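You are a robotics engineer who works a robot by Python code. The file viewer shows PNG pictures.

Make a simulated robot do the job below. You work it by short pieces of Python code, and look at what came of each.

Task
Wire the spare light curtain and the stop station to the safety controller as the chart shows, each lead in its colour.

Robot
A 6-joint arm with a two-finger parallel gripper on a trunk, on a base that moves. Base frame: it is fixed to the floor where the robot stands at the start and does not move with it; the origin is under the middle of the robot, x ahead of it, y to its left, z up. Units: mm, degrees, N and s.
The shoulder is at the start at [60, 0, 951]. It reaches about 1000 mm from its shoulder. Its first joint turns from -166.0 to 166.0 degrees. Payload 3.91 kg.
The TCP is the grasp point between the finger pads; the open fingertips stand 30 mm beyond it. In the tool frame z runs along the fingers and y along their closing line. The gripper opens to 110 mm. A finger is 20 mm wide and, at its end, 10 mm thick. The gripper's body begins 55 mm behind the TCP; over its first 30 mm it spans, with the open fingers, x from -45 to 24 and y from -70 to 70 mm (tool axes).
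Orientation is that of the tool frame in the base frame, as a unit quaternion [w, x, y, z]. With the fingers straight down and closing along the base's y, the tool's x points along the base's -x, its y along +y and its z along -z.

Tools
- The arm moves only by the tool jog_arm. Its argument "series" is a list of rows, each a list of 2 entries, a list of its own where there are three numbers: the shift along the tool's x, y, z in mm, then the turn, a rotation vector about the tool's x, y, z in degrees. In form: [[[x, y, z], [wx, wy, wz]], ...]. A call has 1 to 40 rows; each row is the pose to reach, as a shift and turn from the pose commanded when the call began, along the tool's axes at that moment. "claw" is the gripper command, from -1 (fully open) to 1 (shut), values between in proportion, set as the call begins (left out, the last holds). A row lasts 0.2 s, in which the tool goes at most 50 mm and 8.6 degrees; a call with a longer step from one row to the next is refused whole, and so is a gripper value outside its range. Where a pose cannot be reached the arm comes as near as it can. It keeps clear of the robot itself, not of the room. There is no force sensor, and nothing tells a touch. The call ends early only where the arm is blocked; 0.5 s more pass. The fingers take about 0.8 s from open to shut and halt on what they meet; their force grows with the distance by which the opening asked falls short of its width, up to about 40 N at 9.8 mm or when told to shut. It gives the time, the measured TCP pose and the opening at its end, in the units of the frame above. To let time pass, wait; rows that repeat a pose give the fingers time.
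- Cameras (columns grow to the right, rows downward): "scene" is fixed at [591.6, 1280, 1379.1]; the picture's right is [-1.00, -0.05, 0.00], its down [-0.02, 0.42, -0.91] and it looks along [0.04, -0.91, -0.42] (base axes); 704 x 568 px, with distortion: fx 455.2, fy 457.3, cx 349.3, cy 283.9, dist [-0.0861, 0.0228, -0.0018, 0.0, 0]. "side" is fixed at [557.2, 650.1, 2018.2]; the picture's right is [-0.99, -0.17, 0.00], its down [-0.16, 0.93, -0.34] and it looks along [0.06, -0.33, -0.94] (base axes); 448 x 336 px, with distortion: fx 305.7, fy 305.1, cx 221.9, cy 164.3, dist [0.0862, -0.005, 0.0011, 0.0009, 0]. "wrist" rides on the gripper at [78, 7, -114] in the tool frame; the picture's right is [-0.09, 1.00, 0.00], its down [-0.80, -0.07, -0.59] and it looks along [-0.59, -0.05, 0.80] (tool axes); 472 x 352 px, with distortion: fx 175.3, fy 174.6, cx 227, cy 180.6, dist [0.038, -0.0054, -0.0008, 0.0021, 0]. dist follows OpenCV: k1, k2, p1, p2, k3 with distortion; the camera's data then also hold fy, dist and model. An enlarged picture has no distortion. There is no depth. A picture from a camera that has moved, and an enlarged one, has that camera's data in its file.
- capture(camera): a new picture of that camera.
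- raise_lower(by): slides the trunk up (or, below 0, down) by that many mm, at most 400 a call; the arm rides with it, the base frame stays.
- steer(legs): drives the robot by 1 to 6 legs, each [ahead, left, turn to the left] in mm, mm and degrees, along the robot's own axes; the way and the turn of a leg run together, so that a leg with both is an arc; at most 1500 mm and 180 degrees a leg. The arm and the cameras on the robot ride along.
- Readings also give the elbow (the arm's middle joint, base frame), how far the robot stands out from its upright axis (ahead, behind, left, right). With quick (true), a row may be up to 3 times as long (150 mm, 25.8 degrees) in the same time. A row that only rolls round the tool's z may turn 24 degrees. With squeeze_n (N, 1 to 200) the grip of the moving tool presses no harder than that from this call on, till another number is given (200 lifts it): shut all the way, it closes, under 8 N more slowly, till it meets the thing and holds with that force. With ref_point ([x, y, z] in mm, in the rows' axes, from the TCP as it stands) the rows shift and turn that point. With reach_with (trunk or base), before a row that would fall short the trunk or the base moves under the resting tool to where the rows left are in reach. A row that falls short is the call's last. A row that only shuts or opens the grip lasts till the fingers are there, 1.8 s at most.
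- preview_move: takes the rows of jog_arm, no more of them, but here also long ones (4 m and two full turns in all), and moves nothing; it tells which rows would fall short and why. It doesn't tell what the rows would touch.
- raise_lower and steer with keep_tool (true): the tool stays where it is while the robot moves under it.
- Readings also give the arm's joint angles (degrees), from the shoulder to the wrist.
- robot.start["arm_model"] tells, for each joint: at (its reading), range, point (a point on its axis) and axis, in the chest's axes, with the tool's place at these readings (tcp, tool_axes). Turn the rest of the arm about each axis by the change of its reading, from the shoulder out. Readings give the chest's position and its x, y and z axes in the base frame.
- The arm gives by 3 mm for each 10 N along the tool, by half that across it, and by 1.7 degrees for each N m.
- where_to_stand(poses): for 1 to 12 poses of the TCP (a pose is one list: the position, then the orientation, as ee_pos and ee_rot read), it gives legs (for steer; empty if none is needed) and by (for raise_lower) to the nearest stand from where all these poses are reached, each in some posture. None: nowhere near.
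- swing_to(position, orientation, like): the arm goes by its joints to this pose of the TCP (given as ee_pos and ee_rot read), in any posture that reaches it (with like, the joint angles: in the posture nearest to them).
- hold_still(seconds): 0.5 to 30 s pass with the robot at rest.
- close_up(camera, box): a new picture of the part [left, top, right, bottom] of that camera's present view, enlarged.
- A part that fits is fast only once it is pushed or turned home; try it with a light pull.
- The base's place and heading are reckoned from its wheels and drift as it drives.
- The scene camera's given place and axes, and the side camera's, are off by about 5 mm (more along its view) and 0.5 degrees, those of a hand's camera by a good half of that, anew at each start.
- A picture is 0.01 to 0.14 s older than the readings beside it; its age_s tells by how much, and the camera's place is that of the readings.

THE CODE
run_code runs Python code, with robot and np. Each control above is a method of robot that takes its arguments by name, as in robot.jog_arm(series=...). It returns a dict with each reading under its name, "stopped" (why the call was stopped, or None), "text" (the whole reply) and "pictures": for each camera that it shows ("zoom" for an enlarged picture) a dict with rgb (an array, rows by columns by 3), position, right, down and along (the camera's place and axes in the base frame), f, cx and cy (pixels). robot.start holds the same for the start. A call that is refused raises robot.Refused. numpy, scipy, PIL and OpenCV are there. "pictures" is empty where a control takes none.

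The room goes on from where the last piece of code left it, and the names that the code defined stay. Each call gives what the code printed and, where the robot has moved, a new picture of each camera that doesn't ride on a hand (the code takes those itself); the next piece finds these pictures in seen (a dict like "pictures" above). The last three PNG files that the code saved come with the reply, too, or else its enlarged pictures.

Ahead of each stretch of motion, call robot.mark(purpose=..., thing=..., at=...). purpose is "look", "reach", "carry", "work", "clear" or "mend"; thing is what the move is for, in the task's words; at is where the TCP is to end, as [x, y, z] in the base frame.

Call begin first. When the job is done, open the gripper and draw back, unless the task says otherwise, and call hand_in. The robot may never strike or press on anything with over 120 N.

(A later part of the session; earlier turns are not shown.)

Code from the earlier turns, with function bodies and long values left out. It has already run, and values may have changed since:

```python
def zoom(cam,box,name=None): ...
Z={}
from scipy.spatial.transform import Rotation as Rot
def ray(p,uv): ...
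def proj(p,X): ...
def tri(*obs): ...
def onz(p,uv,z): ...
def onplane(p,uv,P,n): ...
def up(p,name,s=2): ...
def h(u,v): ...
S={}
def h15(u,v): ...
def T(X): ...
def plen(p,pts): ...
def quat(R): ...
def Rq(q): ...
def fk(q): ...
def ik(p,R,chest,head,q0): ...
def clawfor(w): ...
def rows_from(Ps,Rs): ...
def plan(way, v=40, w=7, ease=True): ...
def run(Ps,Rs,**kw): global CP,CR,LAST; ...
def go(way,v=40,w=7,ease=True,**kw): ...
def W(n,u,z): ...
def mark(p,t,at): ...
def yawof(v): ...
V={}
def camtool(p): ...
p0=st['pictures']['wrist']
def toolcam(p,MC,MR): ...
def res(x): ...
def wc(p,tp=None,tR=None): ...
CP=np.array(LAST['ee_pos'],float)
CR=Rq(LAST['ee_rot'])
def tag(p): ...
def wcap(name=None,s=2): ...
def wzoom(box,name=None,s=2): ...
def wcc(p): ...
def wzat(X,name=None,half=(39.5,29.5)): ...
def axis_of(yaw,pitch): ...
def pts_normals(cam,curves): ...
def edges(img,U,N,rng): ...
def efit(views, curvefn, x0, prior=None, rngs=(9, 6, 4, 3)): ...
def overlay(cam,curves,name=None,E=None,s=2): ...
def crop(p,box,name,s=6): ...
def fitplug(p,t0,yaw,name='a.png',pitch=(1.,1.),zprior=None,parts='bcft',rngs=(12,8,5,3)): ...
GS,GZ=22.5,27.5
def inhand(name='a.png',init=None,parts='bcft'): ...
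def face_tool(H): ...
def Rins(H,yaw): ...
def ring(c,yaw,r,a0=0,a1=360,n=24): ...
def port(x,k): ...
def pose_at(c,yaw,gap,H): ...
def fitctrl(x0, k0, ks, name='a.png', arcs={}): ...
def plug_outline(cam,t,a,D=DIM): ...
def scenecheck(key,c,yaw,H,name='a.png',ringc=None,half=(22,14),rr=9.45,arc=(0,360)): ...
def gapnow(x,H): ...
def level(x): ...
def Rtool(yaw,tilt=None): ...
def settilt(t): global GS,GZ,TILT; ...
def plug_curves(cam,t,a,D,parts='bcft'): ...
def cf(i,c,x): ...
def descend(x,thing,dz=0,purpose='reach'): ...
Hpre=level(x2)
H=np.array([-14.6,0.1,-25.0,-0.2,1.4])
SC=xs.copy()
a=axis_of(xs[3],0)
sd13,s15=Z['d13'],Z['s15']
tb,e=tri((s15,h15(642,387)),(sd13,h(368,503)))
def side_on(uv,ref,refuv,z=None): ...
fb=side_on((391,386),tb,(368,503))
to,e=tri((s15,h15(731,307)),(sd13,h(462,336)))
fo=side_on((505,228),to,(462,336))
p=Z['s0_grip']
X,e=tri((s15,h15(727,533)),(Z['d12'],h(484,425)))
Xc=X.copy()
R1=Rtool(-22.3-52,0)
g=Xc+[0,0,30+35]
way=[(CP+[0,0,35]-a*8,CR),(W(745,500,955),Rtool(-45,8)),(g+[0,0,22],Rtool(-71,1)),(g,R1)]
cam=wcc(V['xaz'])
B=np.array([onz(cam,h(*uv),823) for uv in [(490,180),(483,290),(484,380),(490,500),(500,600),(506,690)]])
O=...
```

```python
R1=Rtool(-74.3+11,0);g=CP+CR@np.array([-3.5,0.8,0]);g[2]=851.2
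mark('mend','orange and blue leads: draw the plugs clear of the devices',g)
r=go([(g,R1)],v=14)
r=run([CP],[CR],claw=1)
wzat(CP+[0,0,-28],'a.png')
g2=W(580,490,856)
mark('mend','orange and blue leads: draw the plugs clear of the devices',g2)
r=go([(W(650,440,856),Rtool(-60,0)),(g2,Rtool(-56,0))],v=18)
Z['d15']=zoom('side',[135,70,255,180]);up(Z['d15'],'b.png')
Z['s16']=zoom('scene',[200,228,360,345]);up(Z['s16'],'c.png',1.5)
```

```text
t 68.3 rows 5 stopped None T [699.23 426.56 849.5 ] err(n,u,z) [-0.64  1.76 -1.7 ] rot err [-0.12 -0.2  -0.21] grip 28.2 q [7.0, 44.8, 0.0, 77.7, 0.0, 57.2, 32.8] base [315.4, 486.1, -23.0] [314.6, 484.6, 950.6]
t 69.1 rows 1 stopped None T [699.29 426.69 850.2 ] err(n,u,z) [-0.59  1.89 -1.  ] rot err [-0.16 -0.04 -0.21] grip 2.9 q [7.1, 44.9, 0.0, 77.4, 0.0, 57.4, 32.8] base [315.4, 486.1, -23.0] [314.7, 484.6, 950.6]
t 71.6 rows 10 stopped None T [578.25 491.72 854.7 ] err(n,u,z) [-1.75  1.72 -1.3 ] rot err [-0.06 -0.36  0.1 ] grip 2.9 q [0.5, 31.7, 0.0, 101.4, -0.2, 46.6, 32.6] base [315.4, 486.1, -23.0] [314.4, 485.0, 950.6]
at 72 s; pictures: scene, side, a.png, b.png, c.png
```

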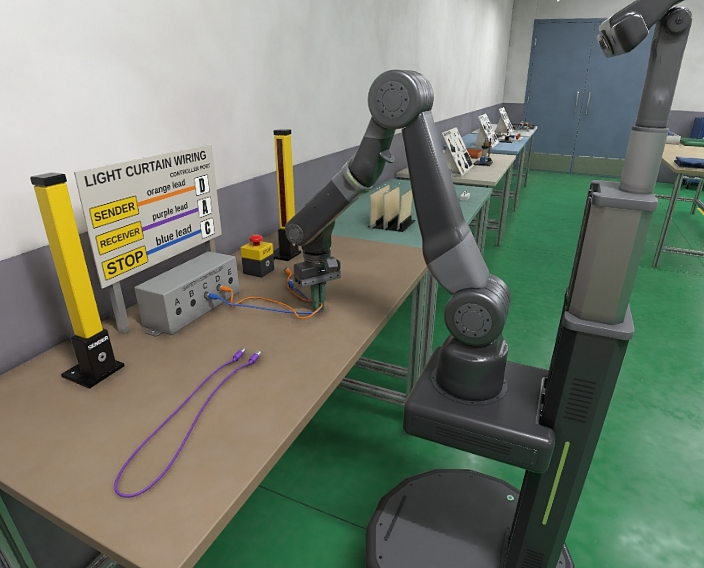

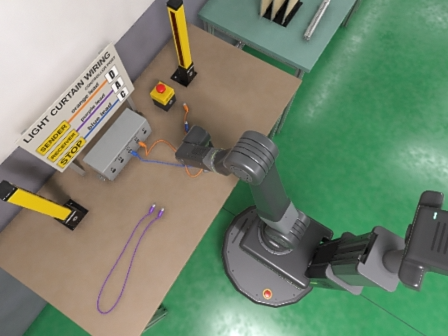

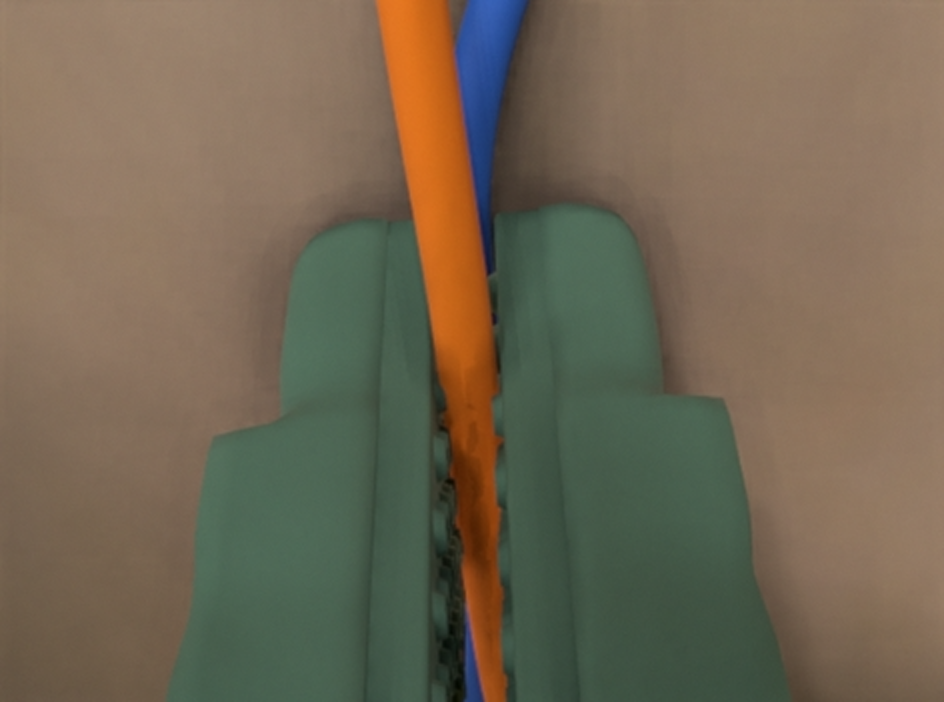

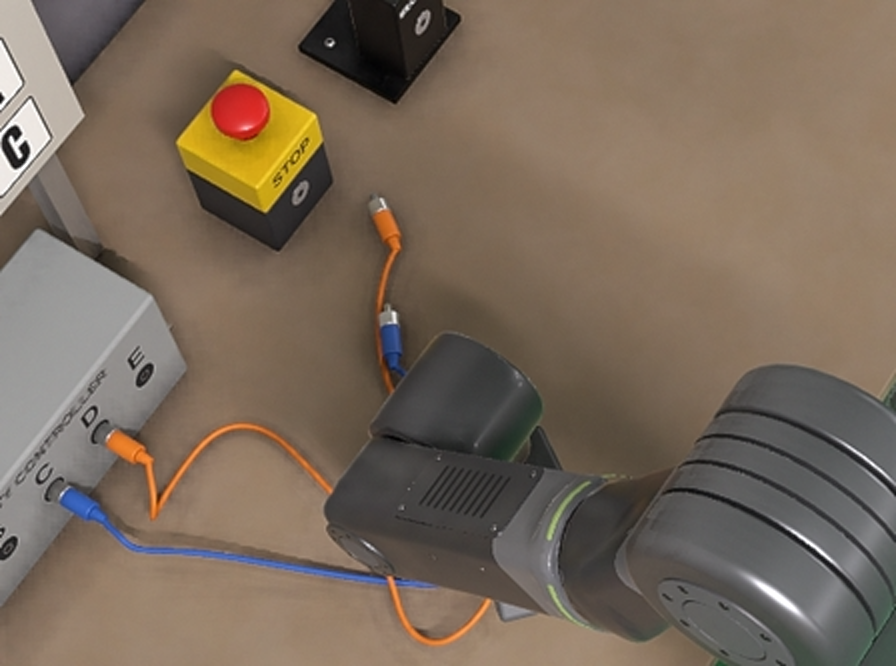

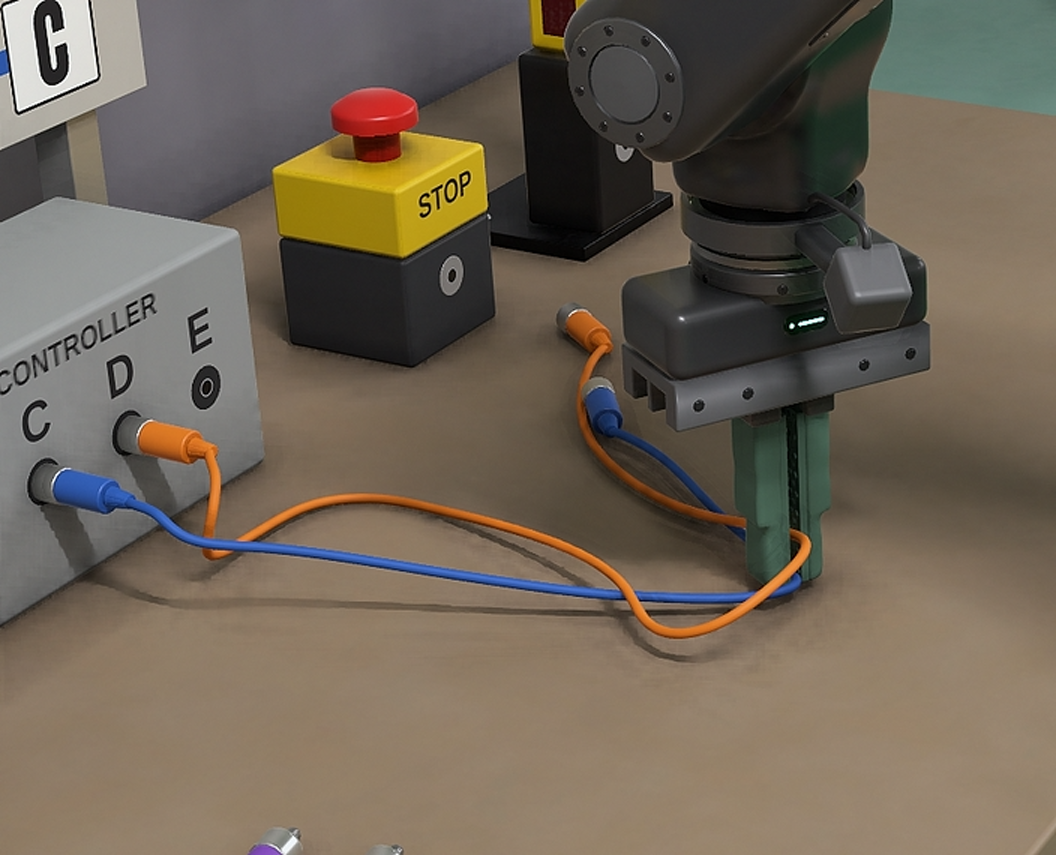

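```python
settilt(20)
to,e=tri((Z['s16'],h15(605,344)),(Z['d15'],h(397,248)))
fo=to+onz(Z['d15'],h(373,192),to[2])-onz(Z['d15'],h(397,248),to[2]);print(T(to),e,T(fo),yawof(fo-to)+22.3,np.linalg.norm(fo-to))
yaw=yawof(fo-to);to[2]=827.5;R1=Rtool(yaw);g=to+axis_of(yaw,1)*GS-R1[:,2]*GZ+[0,0,32]
mark('clear','orange and blue cords',CP+[0,0,55])
r=run([CP],[CR],claw=clawfor(26))
mark('reach','orange lead',g)
way=[(CP+[0,0,50],CR),(W(680,400,925),Rtool(-58,10)),(g+W(-12,9,18),Rtool(yaw,18)),(g,R1)]
r=go(way,v=32,w=7.5,claw=clawfor(30))
V['o2a']=wcap('a.png');V['o2az']=wzat(to+axis_of(yaw,0)*20,'b.png')
Z['s17']=zoom('scene',[200,228,360,345]);up(Z['s17'],'c.png',1.5)
```

```text
GZ 26.190457935330638
[763.15 322.78 823.27] [4.99, 4.99] [804.39 293.43 823.27] -35.43257649880941 50.61387236150501
t 73.0 rows 1 stopped None T [578.5  490.85 856.2 ] err(n,u,z) [-1.5   0.85  0.2 ] rot err [ 0.15 -0.21 -0.31] grip 26.0 q [0.5, 31.8, 0.0, 101.2, -0.2, 46.9, 32.1] base [315.4, 486.1, -23.0] [314.3, 485.0, 950.6]
t 76.6 rows 13 stopped None T [775.01 316.37 885.1 ] err(n,u,z) [1.81 0.75 0.62] rot err [0.04 0.27 0.02] grip 30.4 q [13.6, 47.5, 0.0, 69.8, -10.0, 44.5, 26.9] base [315.4, 486.1, -23.0] [314.6, 484.4, 950.6]
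at 77 s; pictures: scene, side, a.png, b.png, c.png
```

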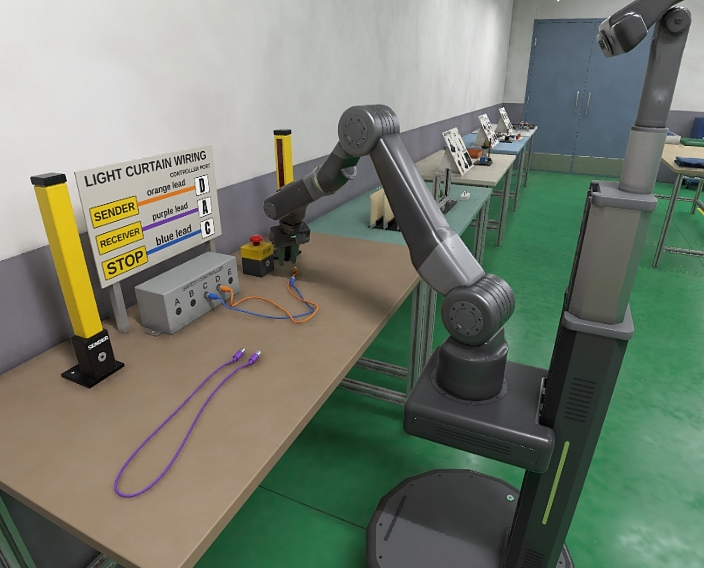

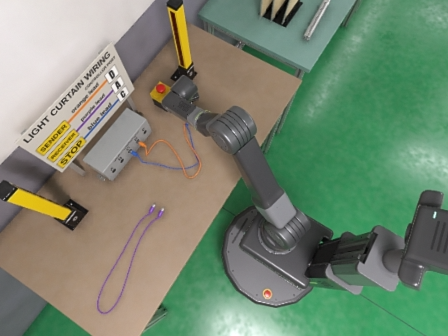

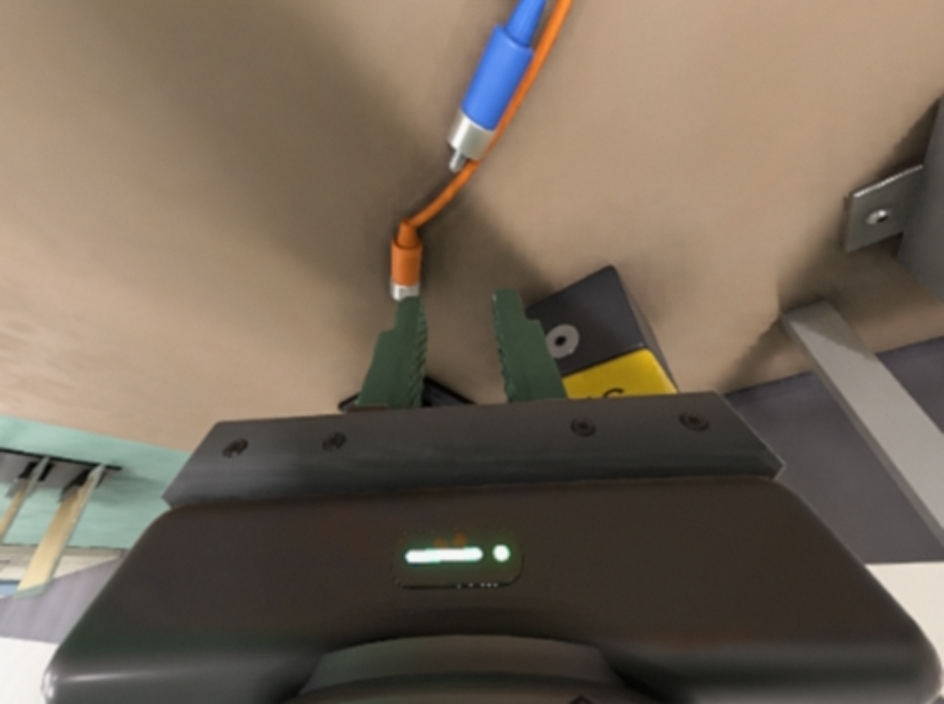

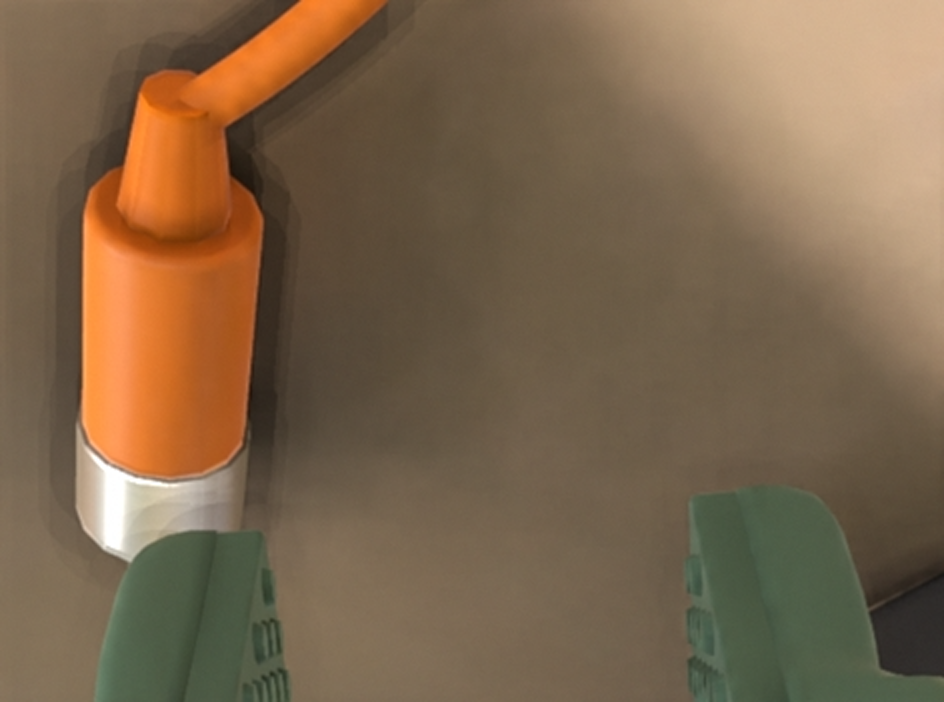

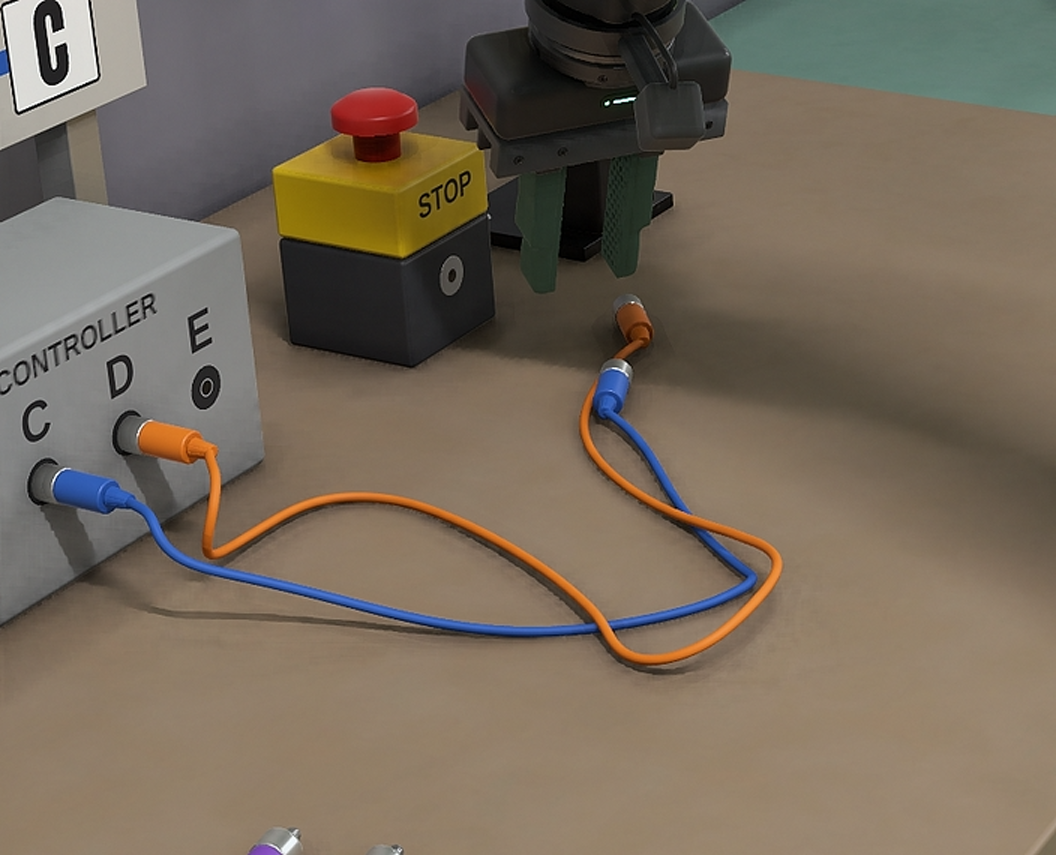

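```python
cam=wcc(V['o2az']);t0=onz(cam,h(176,94),828);f0=onz(cam,h(165,480),835.5);yaw=yawof(f0-t0);print(t0,yaw)
V['o2b']=wzat(t0+axis_of(yaw,0)*20,None)
x=fitplug(V['o2b'],t0,yaw,None,pitch=(1.2,.7),parts='bcr',rngs=(10,6,4))
x=fitplug(V['o2b'],x[:3],x[3],'b.png',pitch=(1.2,.7),parts='bcrt',rngs=(4,3,2));print(x,T(x[:3]))
```

```text
[808.53   4.24 828.  ] -70.09616217848229
median px 0.02719592611421726 n 53
median px 0.23431537364969585 n 66
[809.42   2.63 825.41 -71.58   2.16] [747.88 309.6  825.41]
at 77 s; pictures: b.png
```

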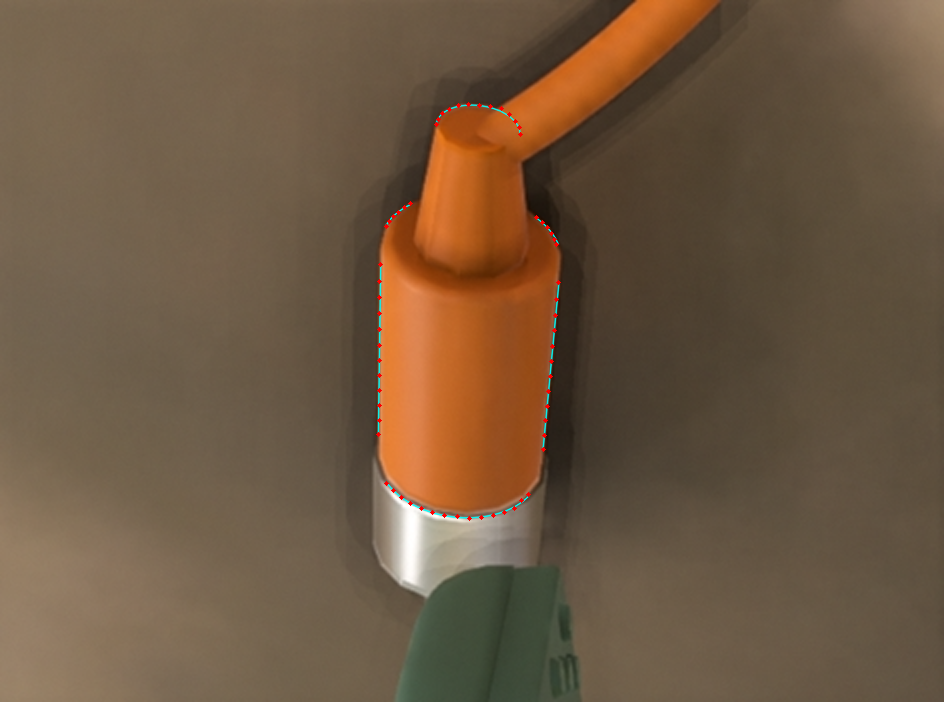

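```python
def descend(x,thing,dz=0,purpose='reach'):
    R1=Rtool(x[3]);c=x[:3]+axis_of(x[3],x[4])*GS;g=c-R1[:,2]*GZ+[0,0,dz]
    mark(purpose,thing,g)
    way=[(g+[0,0,17],R1),(g,R1)] if np.linalg.norm((g-CP)[:2])>5 else [(g,R1)]
    go(way,v=12)
    p=wzat(c,None);x2=fitplug(p,x[:3],x[3],None,pitch=(1.3,.7),parts='bcfr',rngs=(14,10,6,4))
    x2=fitplug(p,x2[:3],x2[3],'a.png',pitch=(1.3,.7),parts='bcfrt',rngs=(3,2))
    print(x2,'grasp point in tool',CR.T@(x2[:3]+axis_of(*x2[3:])*GS-CP),'level',level(x2))
    return x2
def take(x2,thing,lift):
    global H,Hpre
    e=CR.T@(x2[:3]+axis_of(*x2[3:])*GS-CP)
    if abs(e[1])<2.5 and -2<e[2]-GZ<1.2 and abs(e[0])<2:
        Hpre=level(x2);r=run([CP],[CR],claw=1)
        if r['grip_width']>11:
            p1=CP+lift;mark('carry',thing,p1);go([(p1,CR)],v=10,ease=False)
        H,_=inhand('b.png',Hpre*[1,0,1,0,1],'bcfrt')
    else: print('NOT closed',e)
x2=descend(x,'orange lead',-0.2)
take(x2,'orange lead to the sender',W(-8,5,30))
```

```text
t 78.1 rows 6 stopped None T [755.27 301.79 851.4 ] err(n,u,z) [-0.65  1.54  0.78] rot err [-0.21 -0.17 -0.06] grip 30.5 q [14.2, 49.5, 0.0, 73.7, -17.0, 40.9, 45.3] base [315.4, 486.1, -23.0] [314.5, 484.5, 950.7]
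median px 0.2240221746041365 n 67
median px 0.1326477422065147 n 80
[809.67   2.1  825.68 -71.58   1.15] grasp point in tool [-0.58  0.07 26.3 ] level [-11.75   0.07 -24.94  -0.     1.15]
t 78.9 rows 1 stopped None T [756.52 302.95 851.5 ] err(n,u,z) [0.6  2.7  0.88] rot err [-0.05 -0.14 -0.09] grip 12.6 q [14.1, 49.6, 0.0, 73.7, -17.1, 41.0, 45.5] base [315.4, 486.1, -23.0] [314.3, 484.6, 950.6]
t 80.2 rows 4 stopped None T [748.05 307.26 881.3 ] err(n,u,z) [0.13 2.01 0.68] rot err [-0.06 -0.13 -0.16] grip 12.6 q [14.0, 46.1, 0.0, 74.5, -16.2, 43.7, 44.4] base [315.4, 486.1, -23.0] [314.6, 484.3, 950.6]
median px 0.3283087396132496 n 79
in hand (level tool frame): tail [-10.67   0.12 -25.97] yaw,pitch [-0.69  1.74] collar face [ 31.21  -0.38 -24.7 ]
at 80 s; pictures: scene, side, a.png, b.png
```

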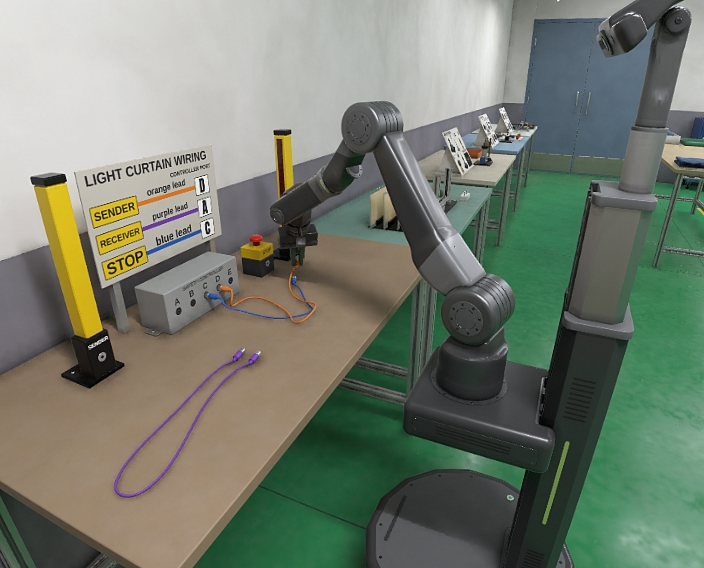

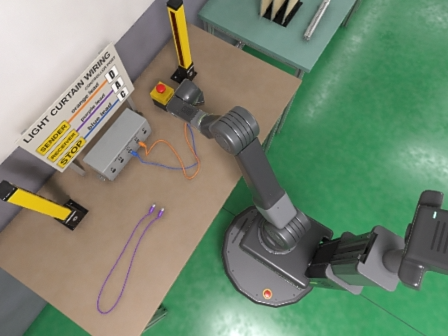

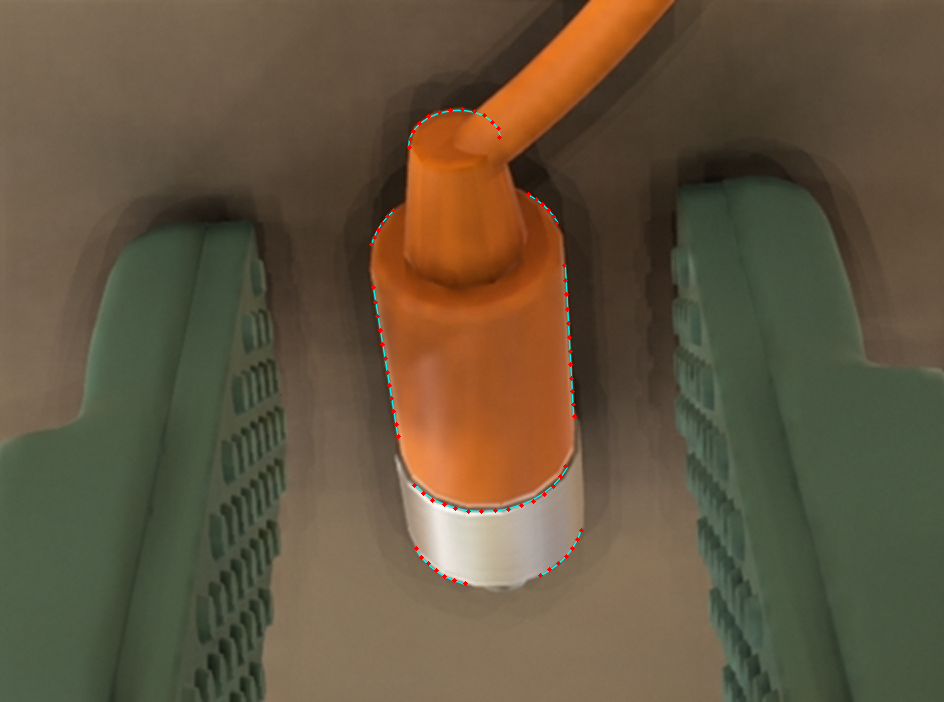

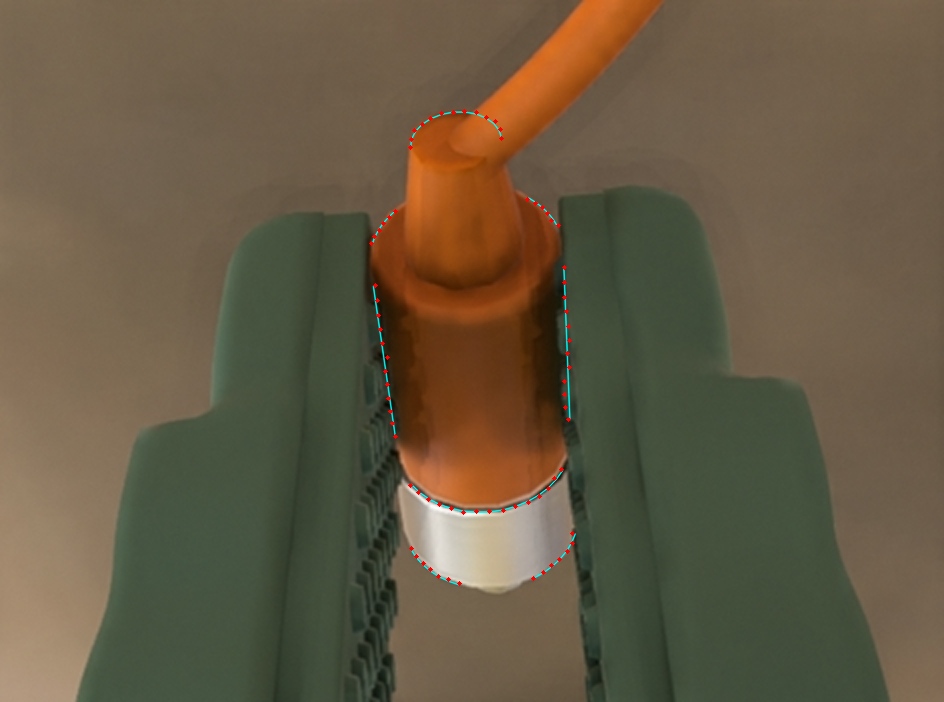

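```python
H=np.array([-11.7,0.1,-24.9,-0.5,1.15])
def fx2rob(key):
    d=S[key][0]-S['C'][0];d=Rot.from_euler('z',-0.5,degrees=True).apply(d);d[2]=d[2]*(1 if key=='stop' else 0)
    return SC[:3]+d
cs=fx2rob('send');print(T(cs))
g,Rn=pose_at(cs,-22.9,33,H);print(T(g))
mark('carry','orange lead to the sender',g)
way=[(W(725,350,950),Rtool(-62)),(W(700,540,1010),Rtool(-42)),(W(715,790,985),Rtool(-27)),(g+W(-22,-14,22),Rtool(-23,19)),(g,Rn)]
r=go(way,v=36,w=7.5)
V['Sa']=wcap('a.png');V['Saz']=wzat(cs,'b.png')
Z['s18']=zoom('scene',[70,215,330,425]);up(Z['s18'],'c.png',1.5)
```

```text
[843.9  932.4  870.65]
[781.2  933.32 895.31]
t 86.1 rows 23 stopped None T [778.26 933.79 895.2 ] err(n,u,z) [-2.95  0.47 -0.11] rot err [ 0.49 -0.05 -0.18] grip 12.6 q [-40.4, 55.1, 0.0, 53.8, -14.6, 57.4, 46.5] base [315.4, 486.1, -23.0] [315.3, 483.6, 950.6]
at 87 s; pictures: scene, side, a.png, b.png, c.png
```

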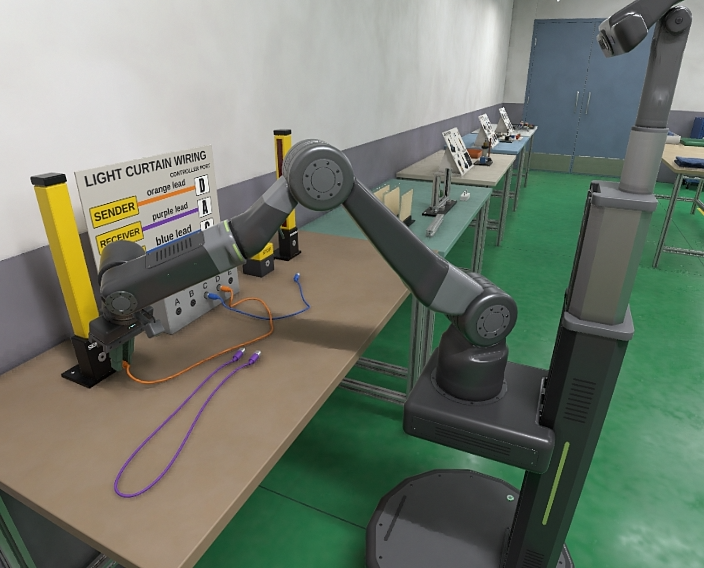

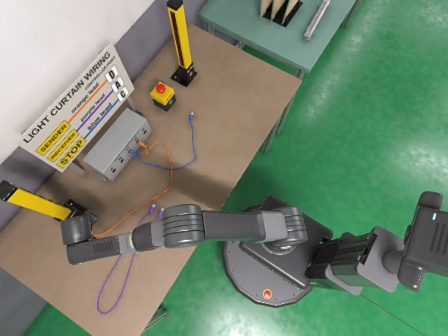

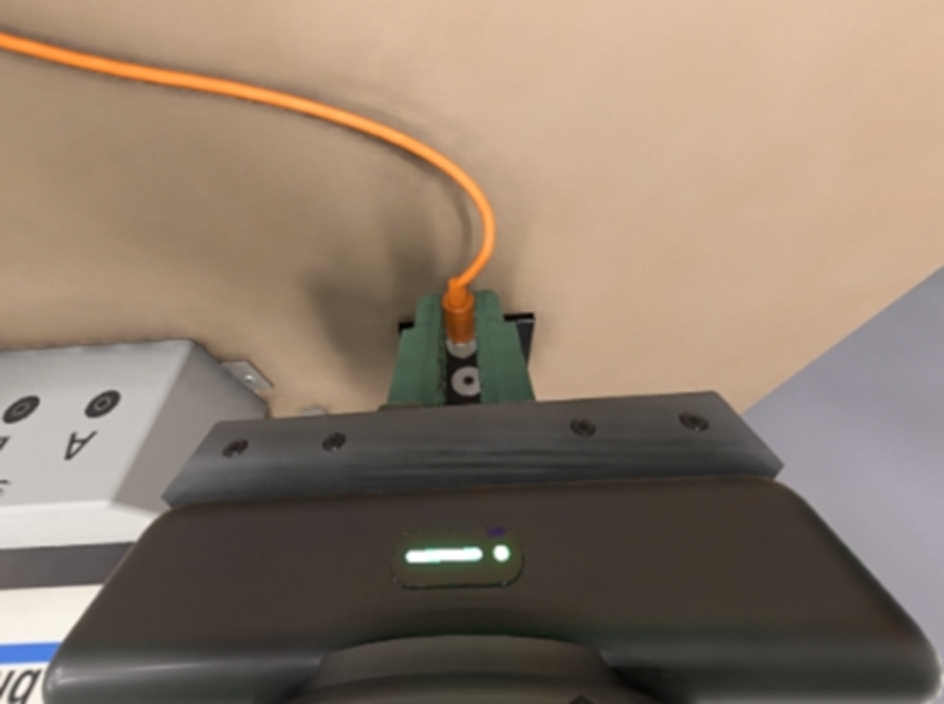

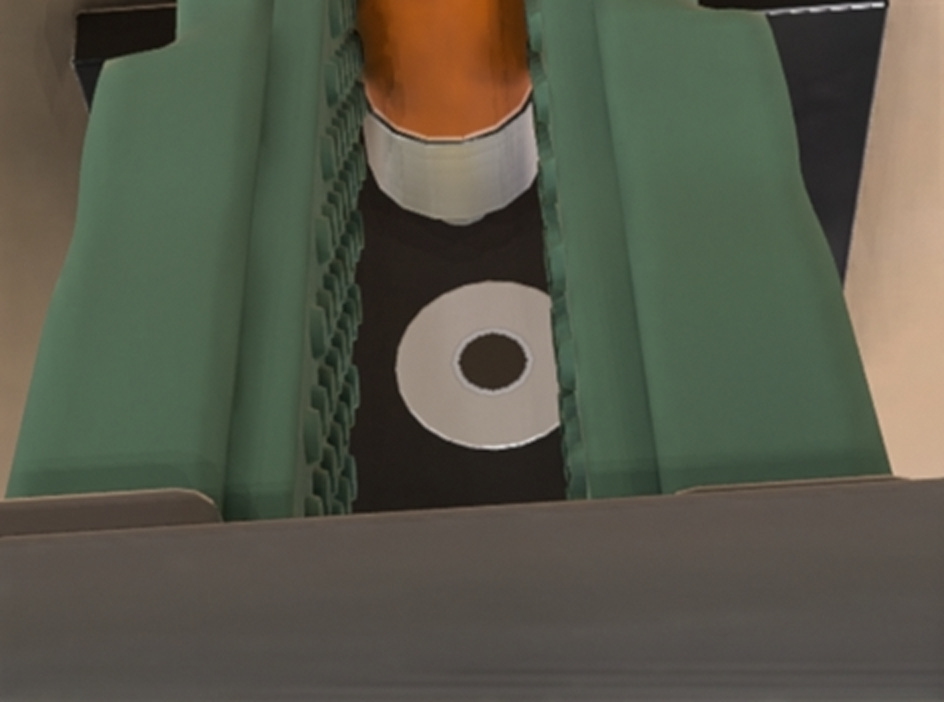

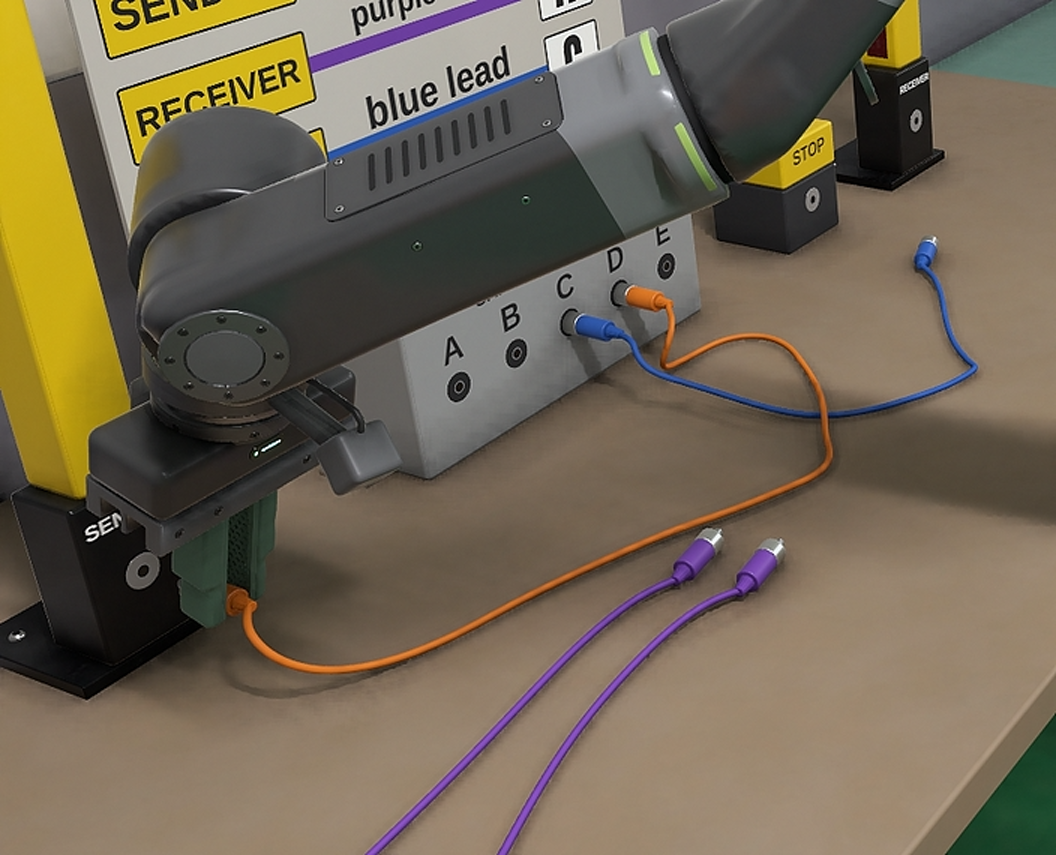

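```python
def fitring(c0,yaw,arc,name='a.png',rr=9.45,rngs=(25,12,6,3),nprior=None):
    p=wcc(wzat(c0));cf=lambda i,c,x:[ring(x[:3],yaw,rr,*arc,40)]
    pr=(lambda x:np.r_[((x[:3]-nprior[0])@axis_of(yaw,0))/nprior[1]]) if nprior else None
    x,ob=efit([p],cf,c0,prior=pr,rngs=rngs)
    if name: overlay(p,cf(0,p,x),name,ob[0][0])
    return np.r_[x,yaw,0]
c0=onplane(wcc(V['Saz']),h(493,363),cs,a);print(T(c0))
xs=fitring(c0,-22.9,(60,300),rngs=(8,5,3));print(xs,T(xs[:3]));gapnow(xs,H)
xa_=SC.copy();xa_[:3]=port(SC,2)+(c0-cs)
xa2=fitctrl(xa_,0,[0],name='b.png');print(xa2,T(xa2[:3]),T(port(SC,2)))
scenecheck('send',xs[:3],xs[3],H,name='c.png',arc=(-80,80))
```

```text
[843.91 933.7  871.97]
median px 0.02982443626705772 n 40
[1134.49  543.87  872.4   -22.9     0.  ] [843.24 933.71 872.4 ]
socket from collar face (ahead,left,up) [32.33  1.3   1.75]
median px 0.0 n 25
[1050.57  339.79  868.91  -23.25    0.3 ] [843.04 713.05 868.91] [842.18 712.63 871.09]
median px 0.230084868051597 n 24
at 87 s; pictures: a.png, b.png, c.png
```

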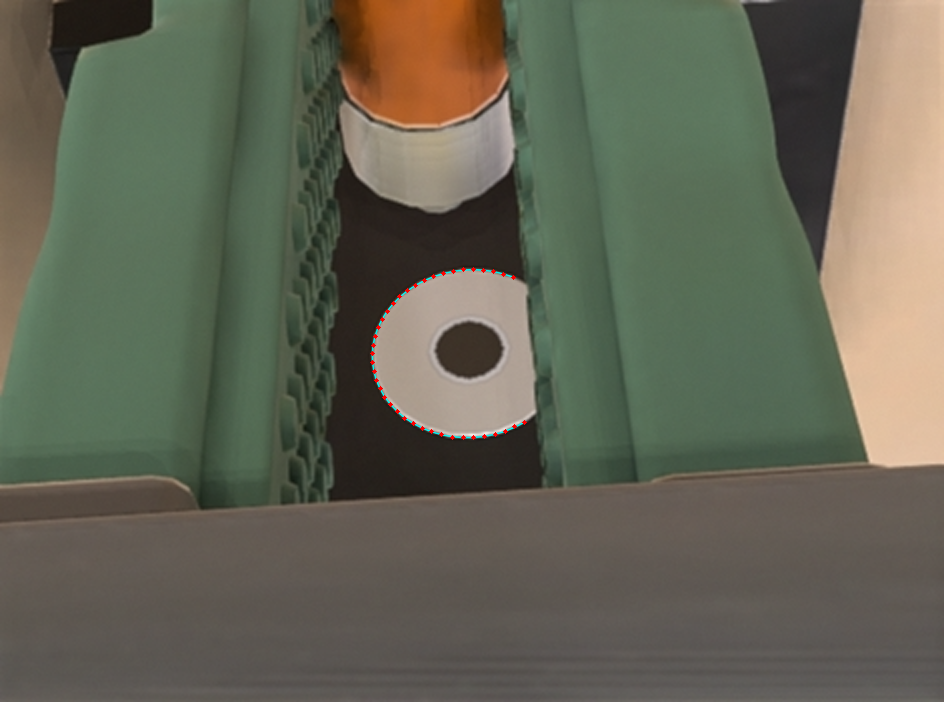

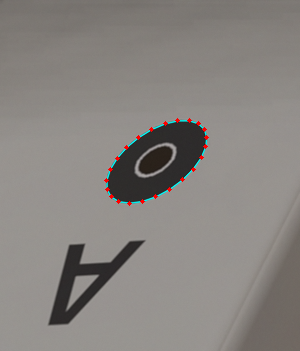

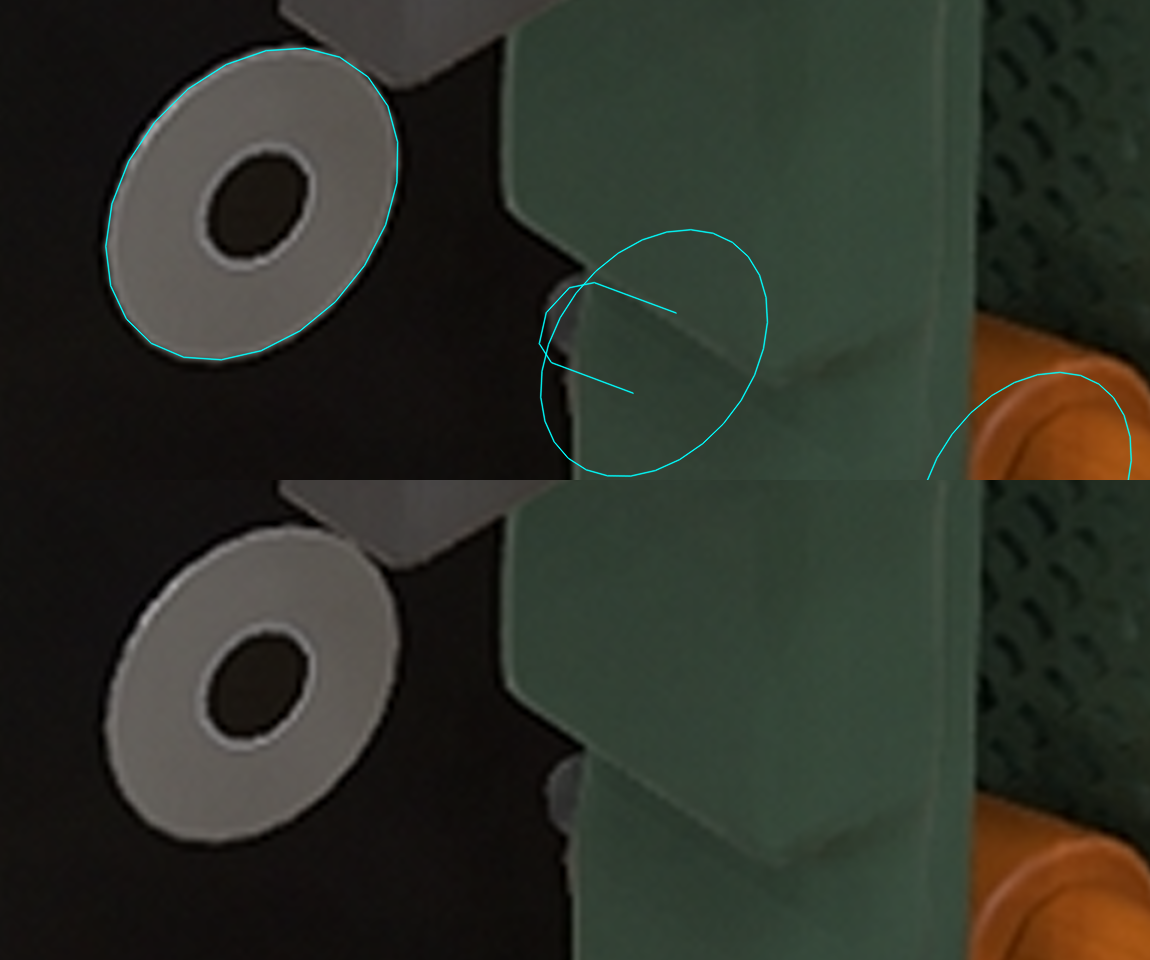

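```python
SS=xs.copy();a=axis_of(-22.9,0);Rz=Rot.from_euler('z',-22.9,degrees=True)
d=gapnow(xs,H);p1=CP+Rz.apply([d[0]-14.5,d[1],1.2])
mark('carry','orange lead to the sender',p1)
r=go([(p1,CR)],v=10)
xs2=fitring(SS[:3],-22.9,(50,150),nprior=(SS[:3],.5),rngs=(12,6,3));print(T(xs2[:3]));gapnow(xs2,H)
scenecheck('send',xs2[:3],xs2[3],H,name='c.png',arc=(-80,60))
Z['s19']=zoom('scene',[45,270,185,390]);up(Z['s19'],'b.png',1.5)
```

```text
socket from collar face (ahead,left,up) [32.33  1.3   1.75]
t 87.7 rows 2 stopped None T [796.02 936.32 895.  ] err(n,u,z) [-3.02  1.89 -1.51] rot err [ 0.42  0.09 -0.05] grip 12.6 q [-39.6, 57.4, 0.0, 49.0, -13.9, 59.8, 44.9] base [315.4, 486.1, -23.0] [315.7, 483.7, 950.6]
median px 0.031114521420151038 n 41
[843.21 932.55 871.98]
socket from collar face (ahead,left,up) [14.49 -1.15  0.13]
median px 0.05201469093006507 n 24
at 88 s; pictures: scene, side, a.png, c.png, b.png
```

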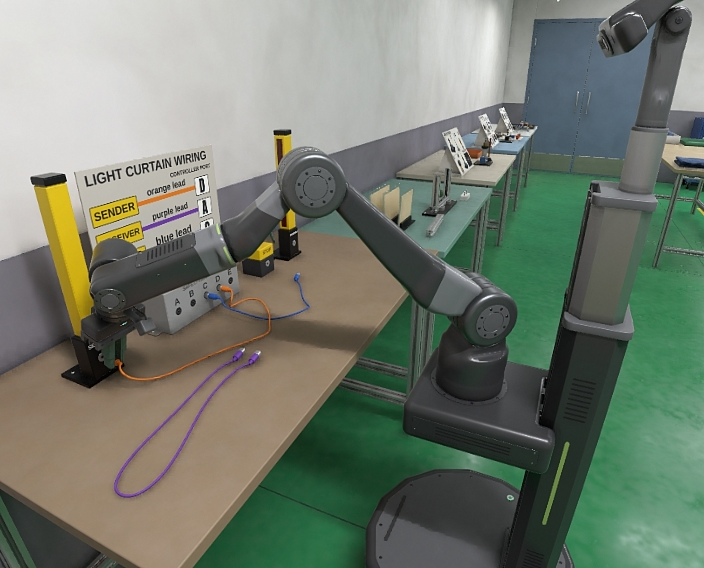

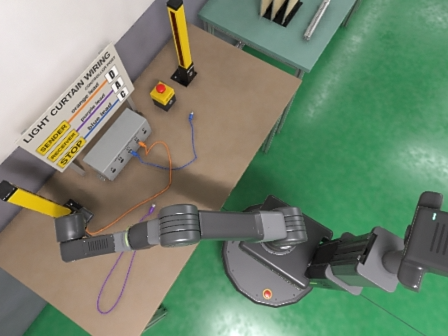

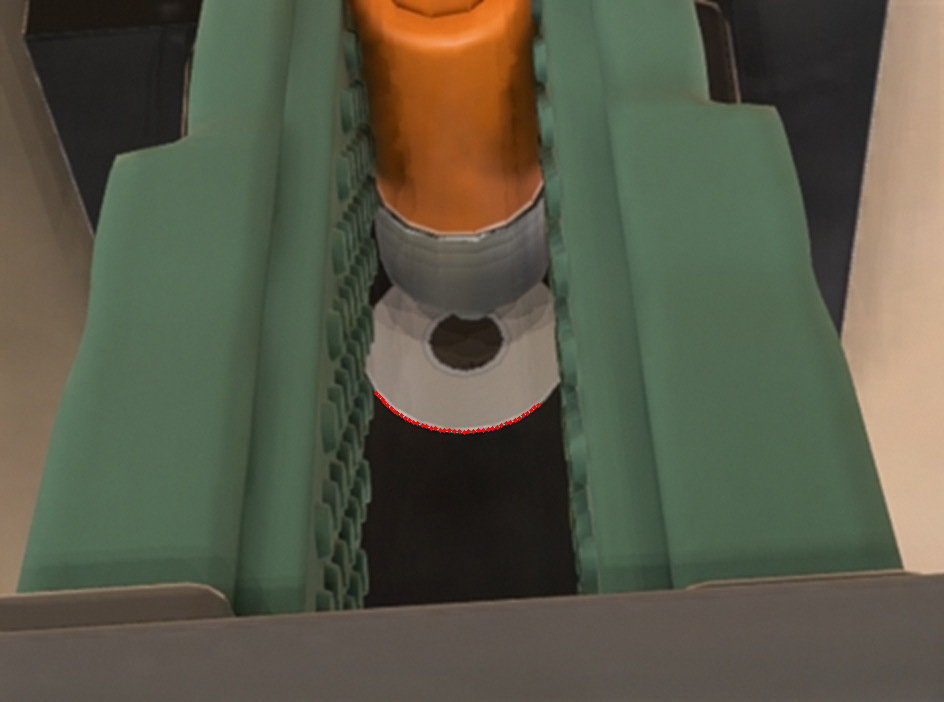

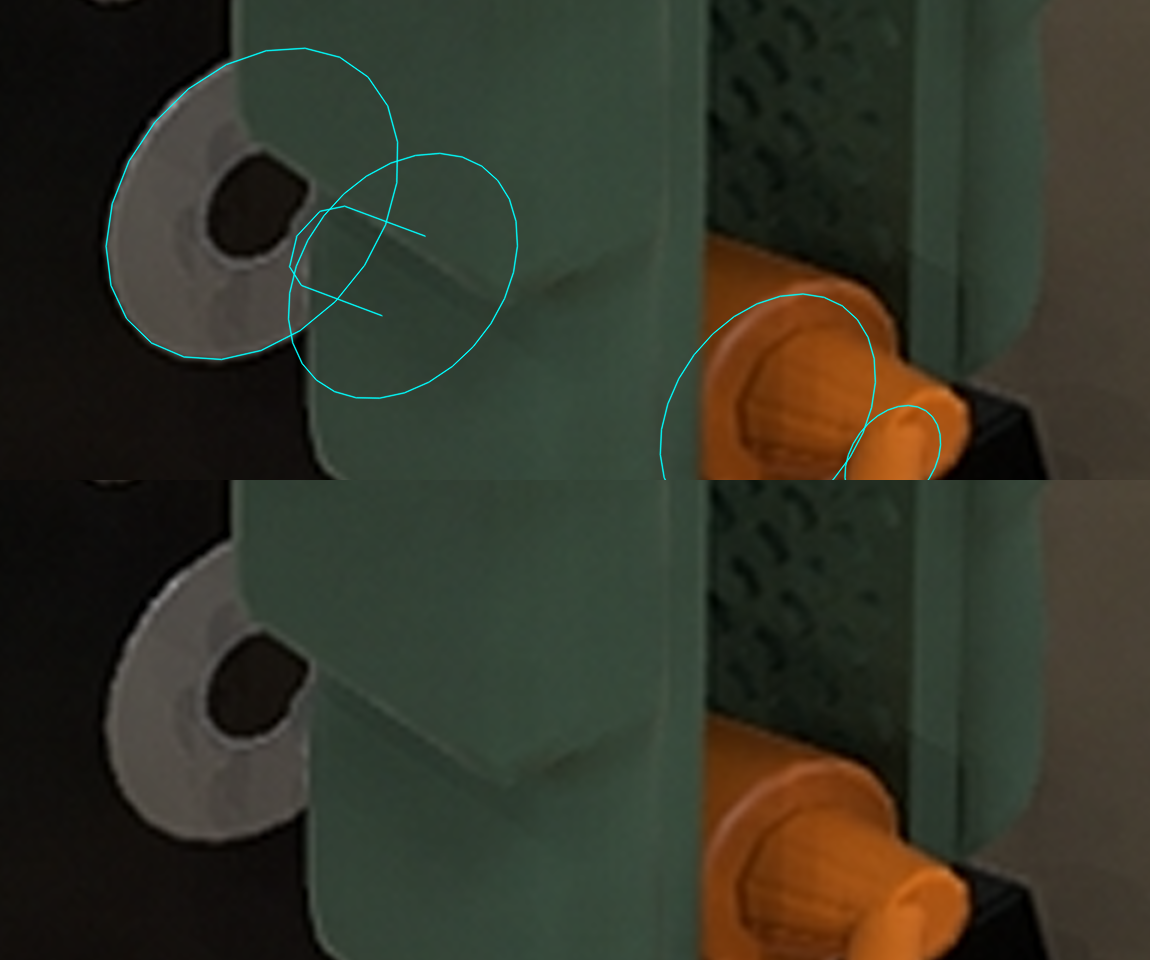

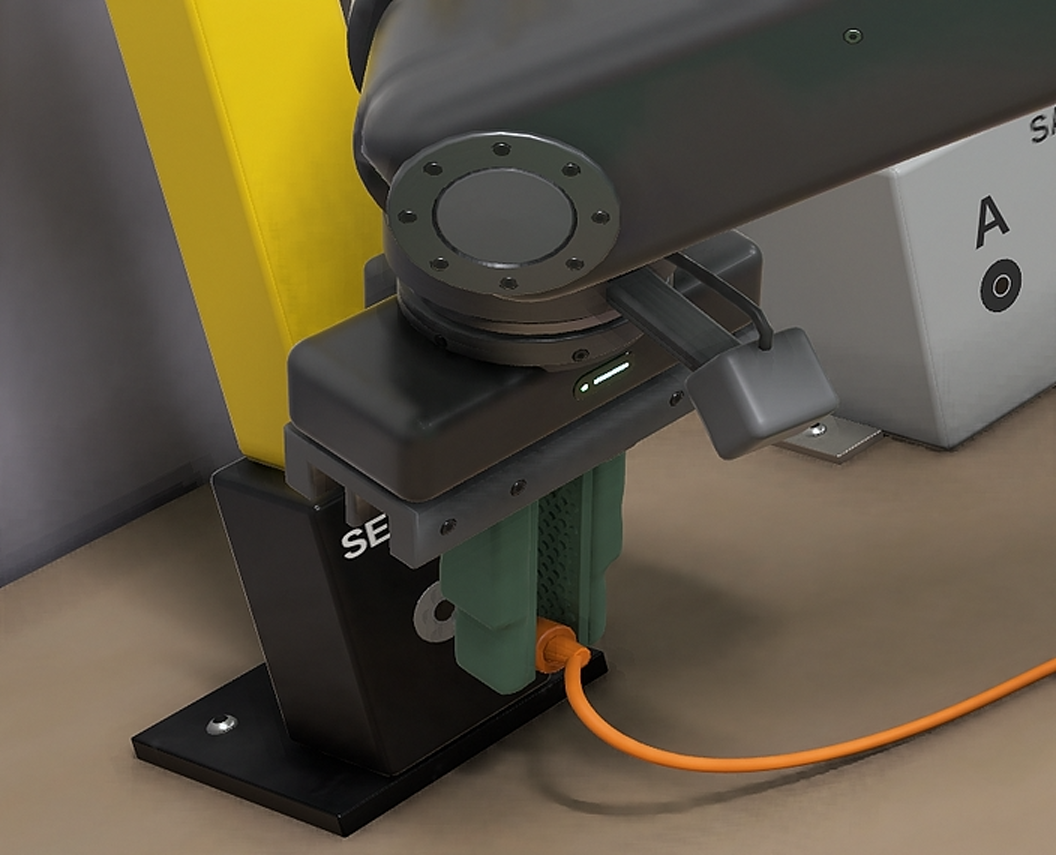

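```python
def ringgap(cguess,yaw,H,arc=(55,140),name='a.png',zoff=0.5):
    # socket ring's top arc, with the socket taken at the plug's own height
    F=CP+CR@face_tool(H);p=wcc(wzat(F));cf=lambda i,c,x:[ring(x[:3],yaw,9.45,*arc,30)]
    c=F+axis_of(yaw,0)*cguess+[0,0,zoff]
    x,ob=efit([p],cf,c,prior=lambda x:np.r_[(x[2]-F[2]-zoff)/.02],rngs=(7,4,3))
    if name: overlay(p,cf(0,p,x),name,ob[0][0])
    return gapnow(np.r_[x,yaw,0],H),x
SS=xs2.copy()
p1=CP+Rz.apply([2,-1.05,-0.45]);p2=p1+a*8
mark('work','orange lead into the sender',p2+a*9)
r=run([p1,p1+(p2-p1)*.4,p1+(p2-p1)*.75,p2],[CR]*4)
d,c=ringgap(6.5,-22.9,H)
if d[0]<8:
    p1=CP+a*(d[0]+3.5)
    r=run([CP+(p1-CP)*k for k in (.4,.75,1)],[CR]*3)
    d,c=ringgap(0.3,-22.9,H,name='b.png');print('lag',(c-SS[:3])@a)
    wzat(CP+CR@np.array([-8,0,GZ]),'c.png');
```

```text
t 89.2 rows 4 stopped None T [803.79 935.29 894.9 ] err(n,u,z) [-5.23  2.01 -1.16] rot err [ 0.01  0.05 -0.35] grip 12.6 q [-38.9, 58.3, 0.0, 47.3, -13.4, 60.2, 43.4] base [315.4, 486.2, -23.0] [315.1, 483.9, 950.6]
median px 0.013856626582728711 n 31
socket from collar face (ahead,left,up) [5.86 0.01 0.5 ]
t 90.2 rows 3 stopped None T [812.02 934.99 894.5 ] err(n,u,z) [-6.37  1.81 -1.56] rot err [ 0.28  0.23 -0.39] grip 12.6 q [-38.6, 59.4, 0.0, 45.0, -13.2, 61.6, 42.8] base [315.3, 486.1, -23.0] [313.8, 485.8, 951.2]
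median px 0.036848108479680286 n 31
socket from collar face (ahead,left,up) [-0.91 -0.04  0.5 ]
lag 3.9612037567696534
at 90 s; pictures: scene, side, a.png, b.png, c.png
```

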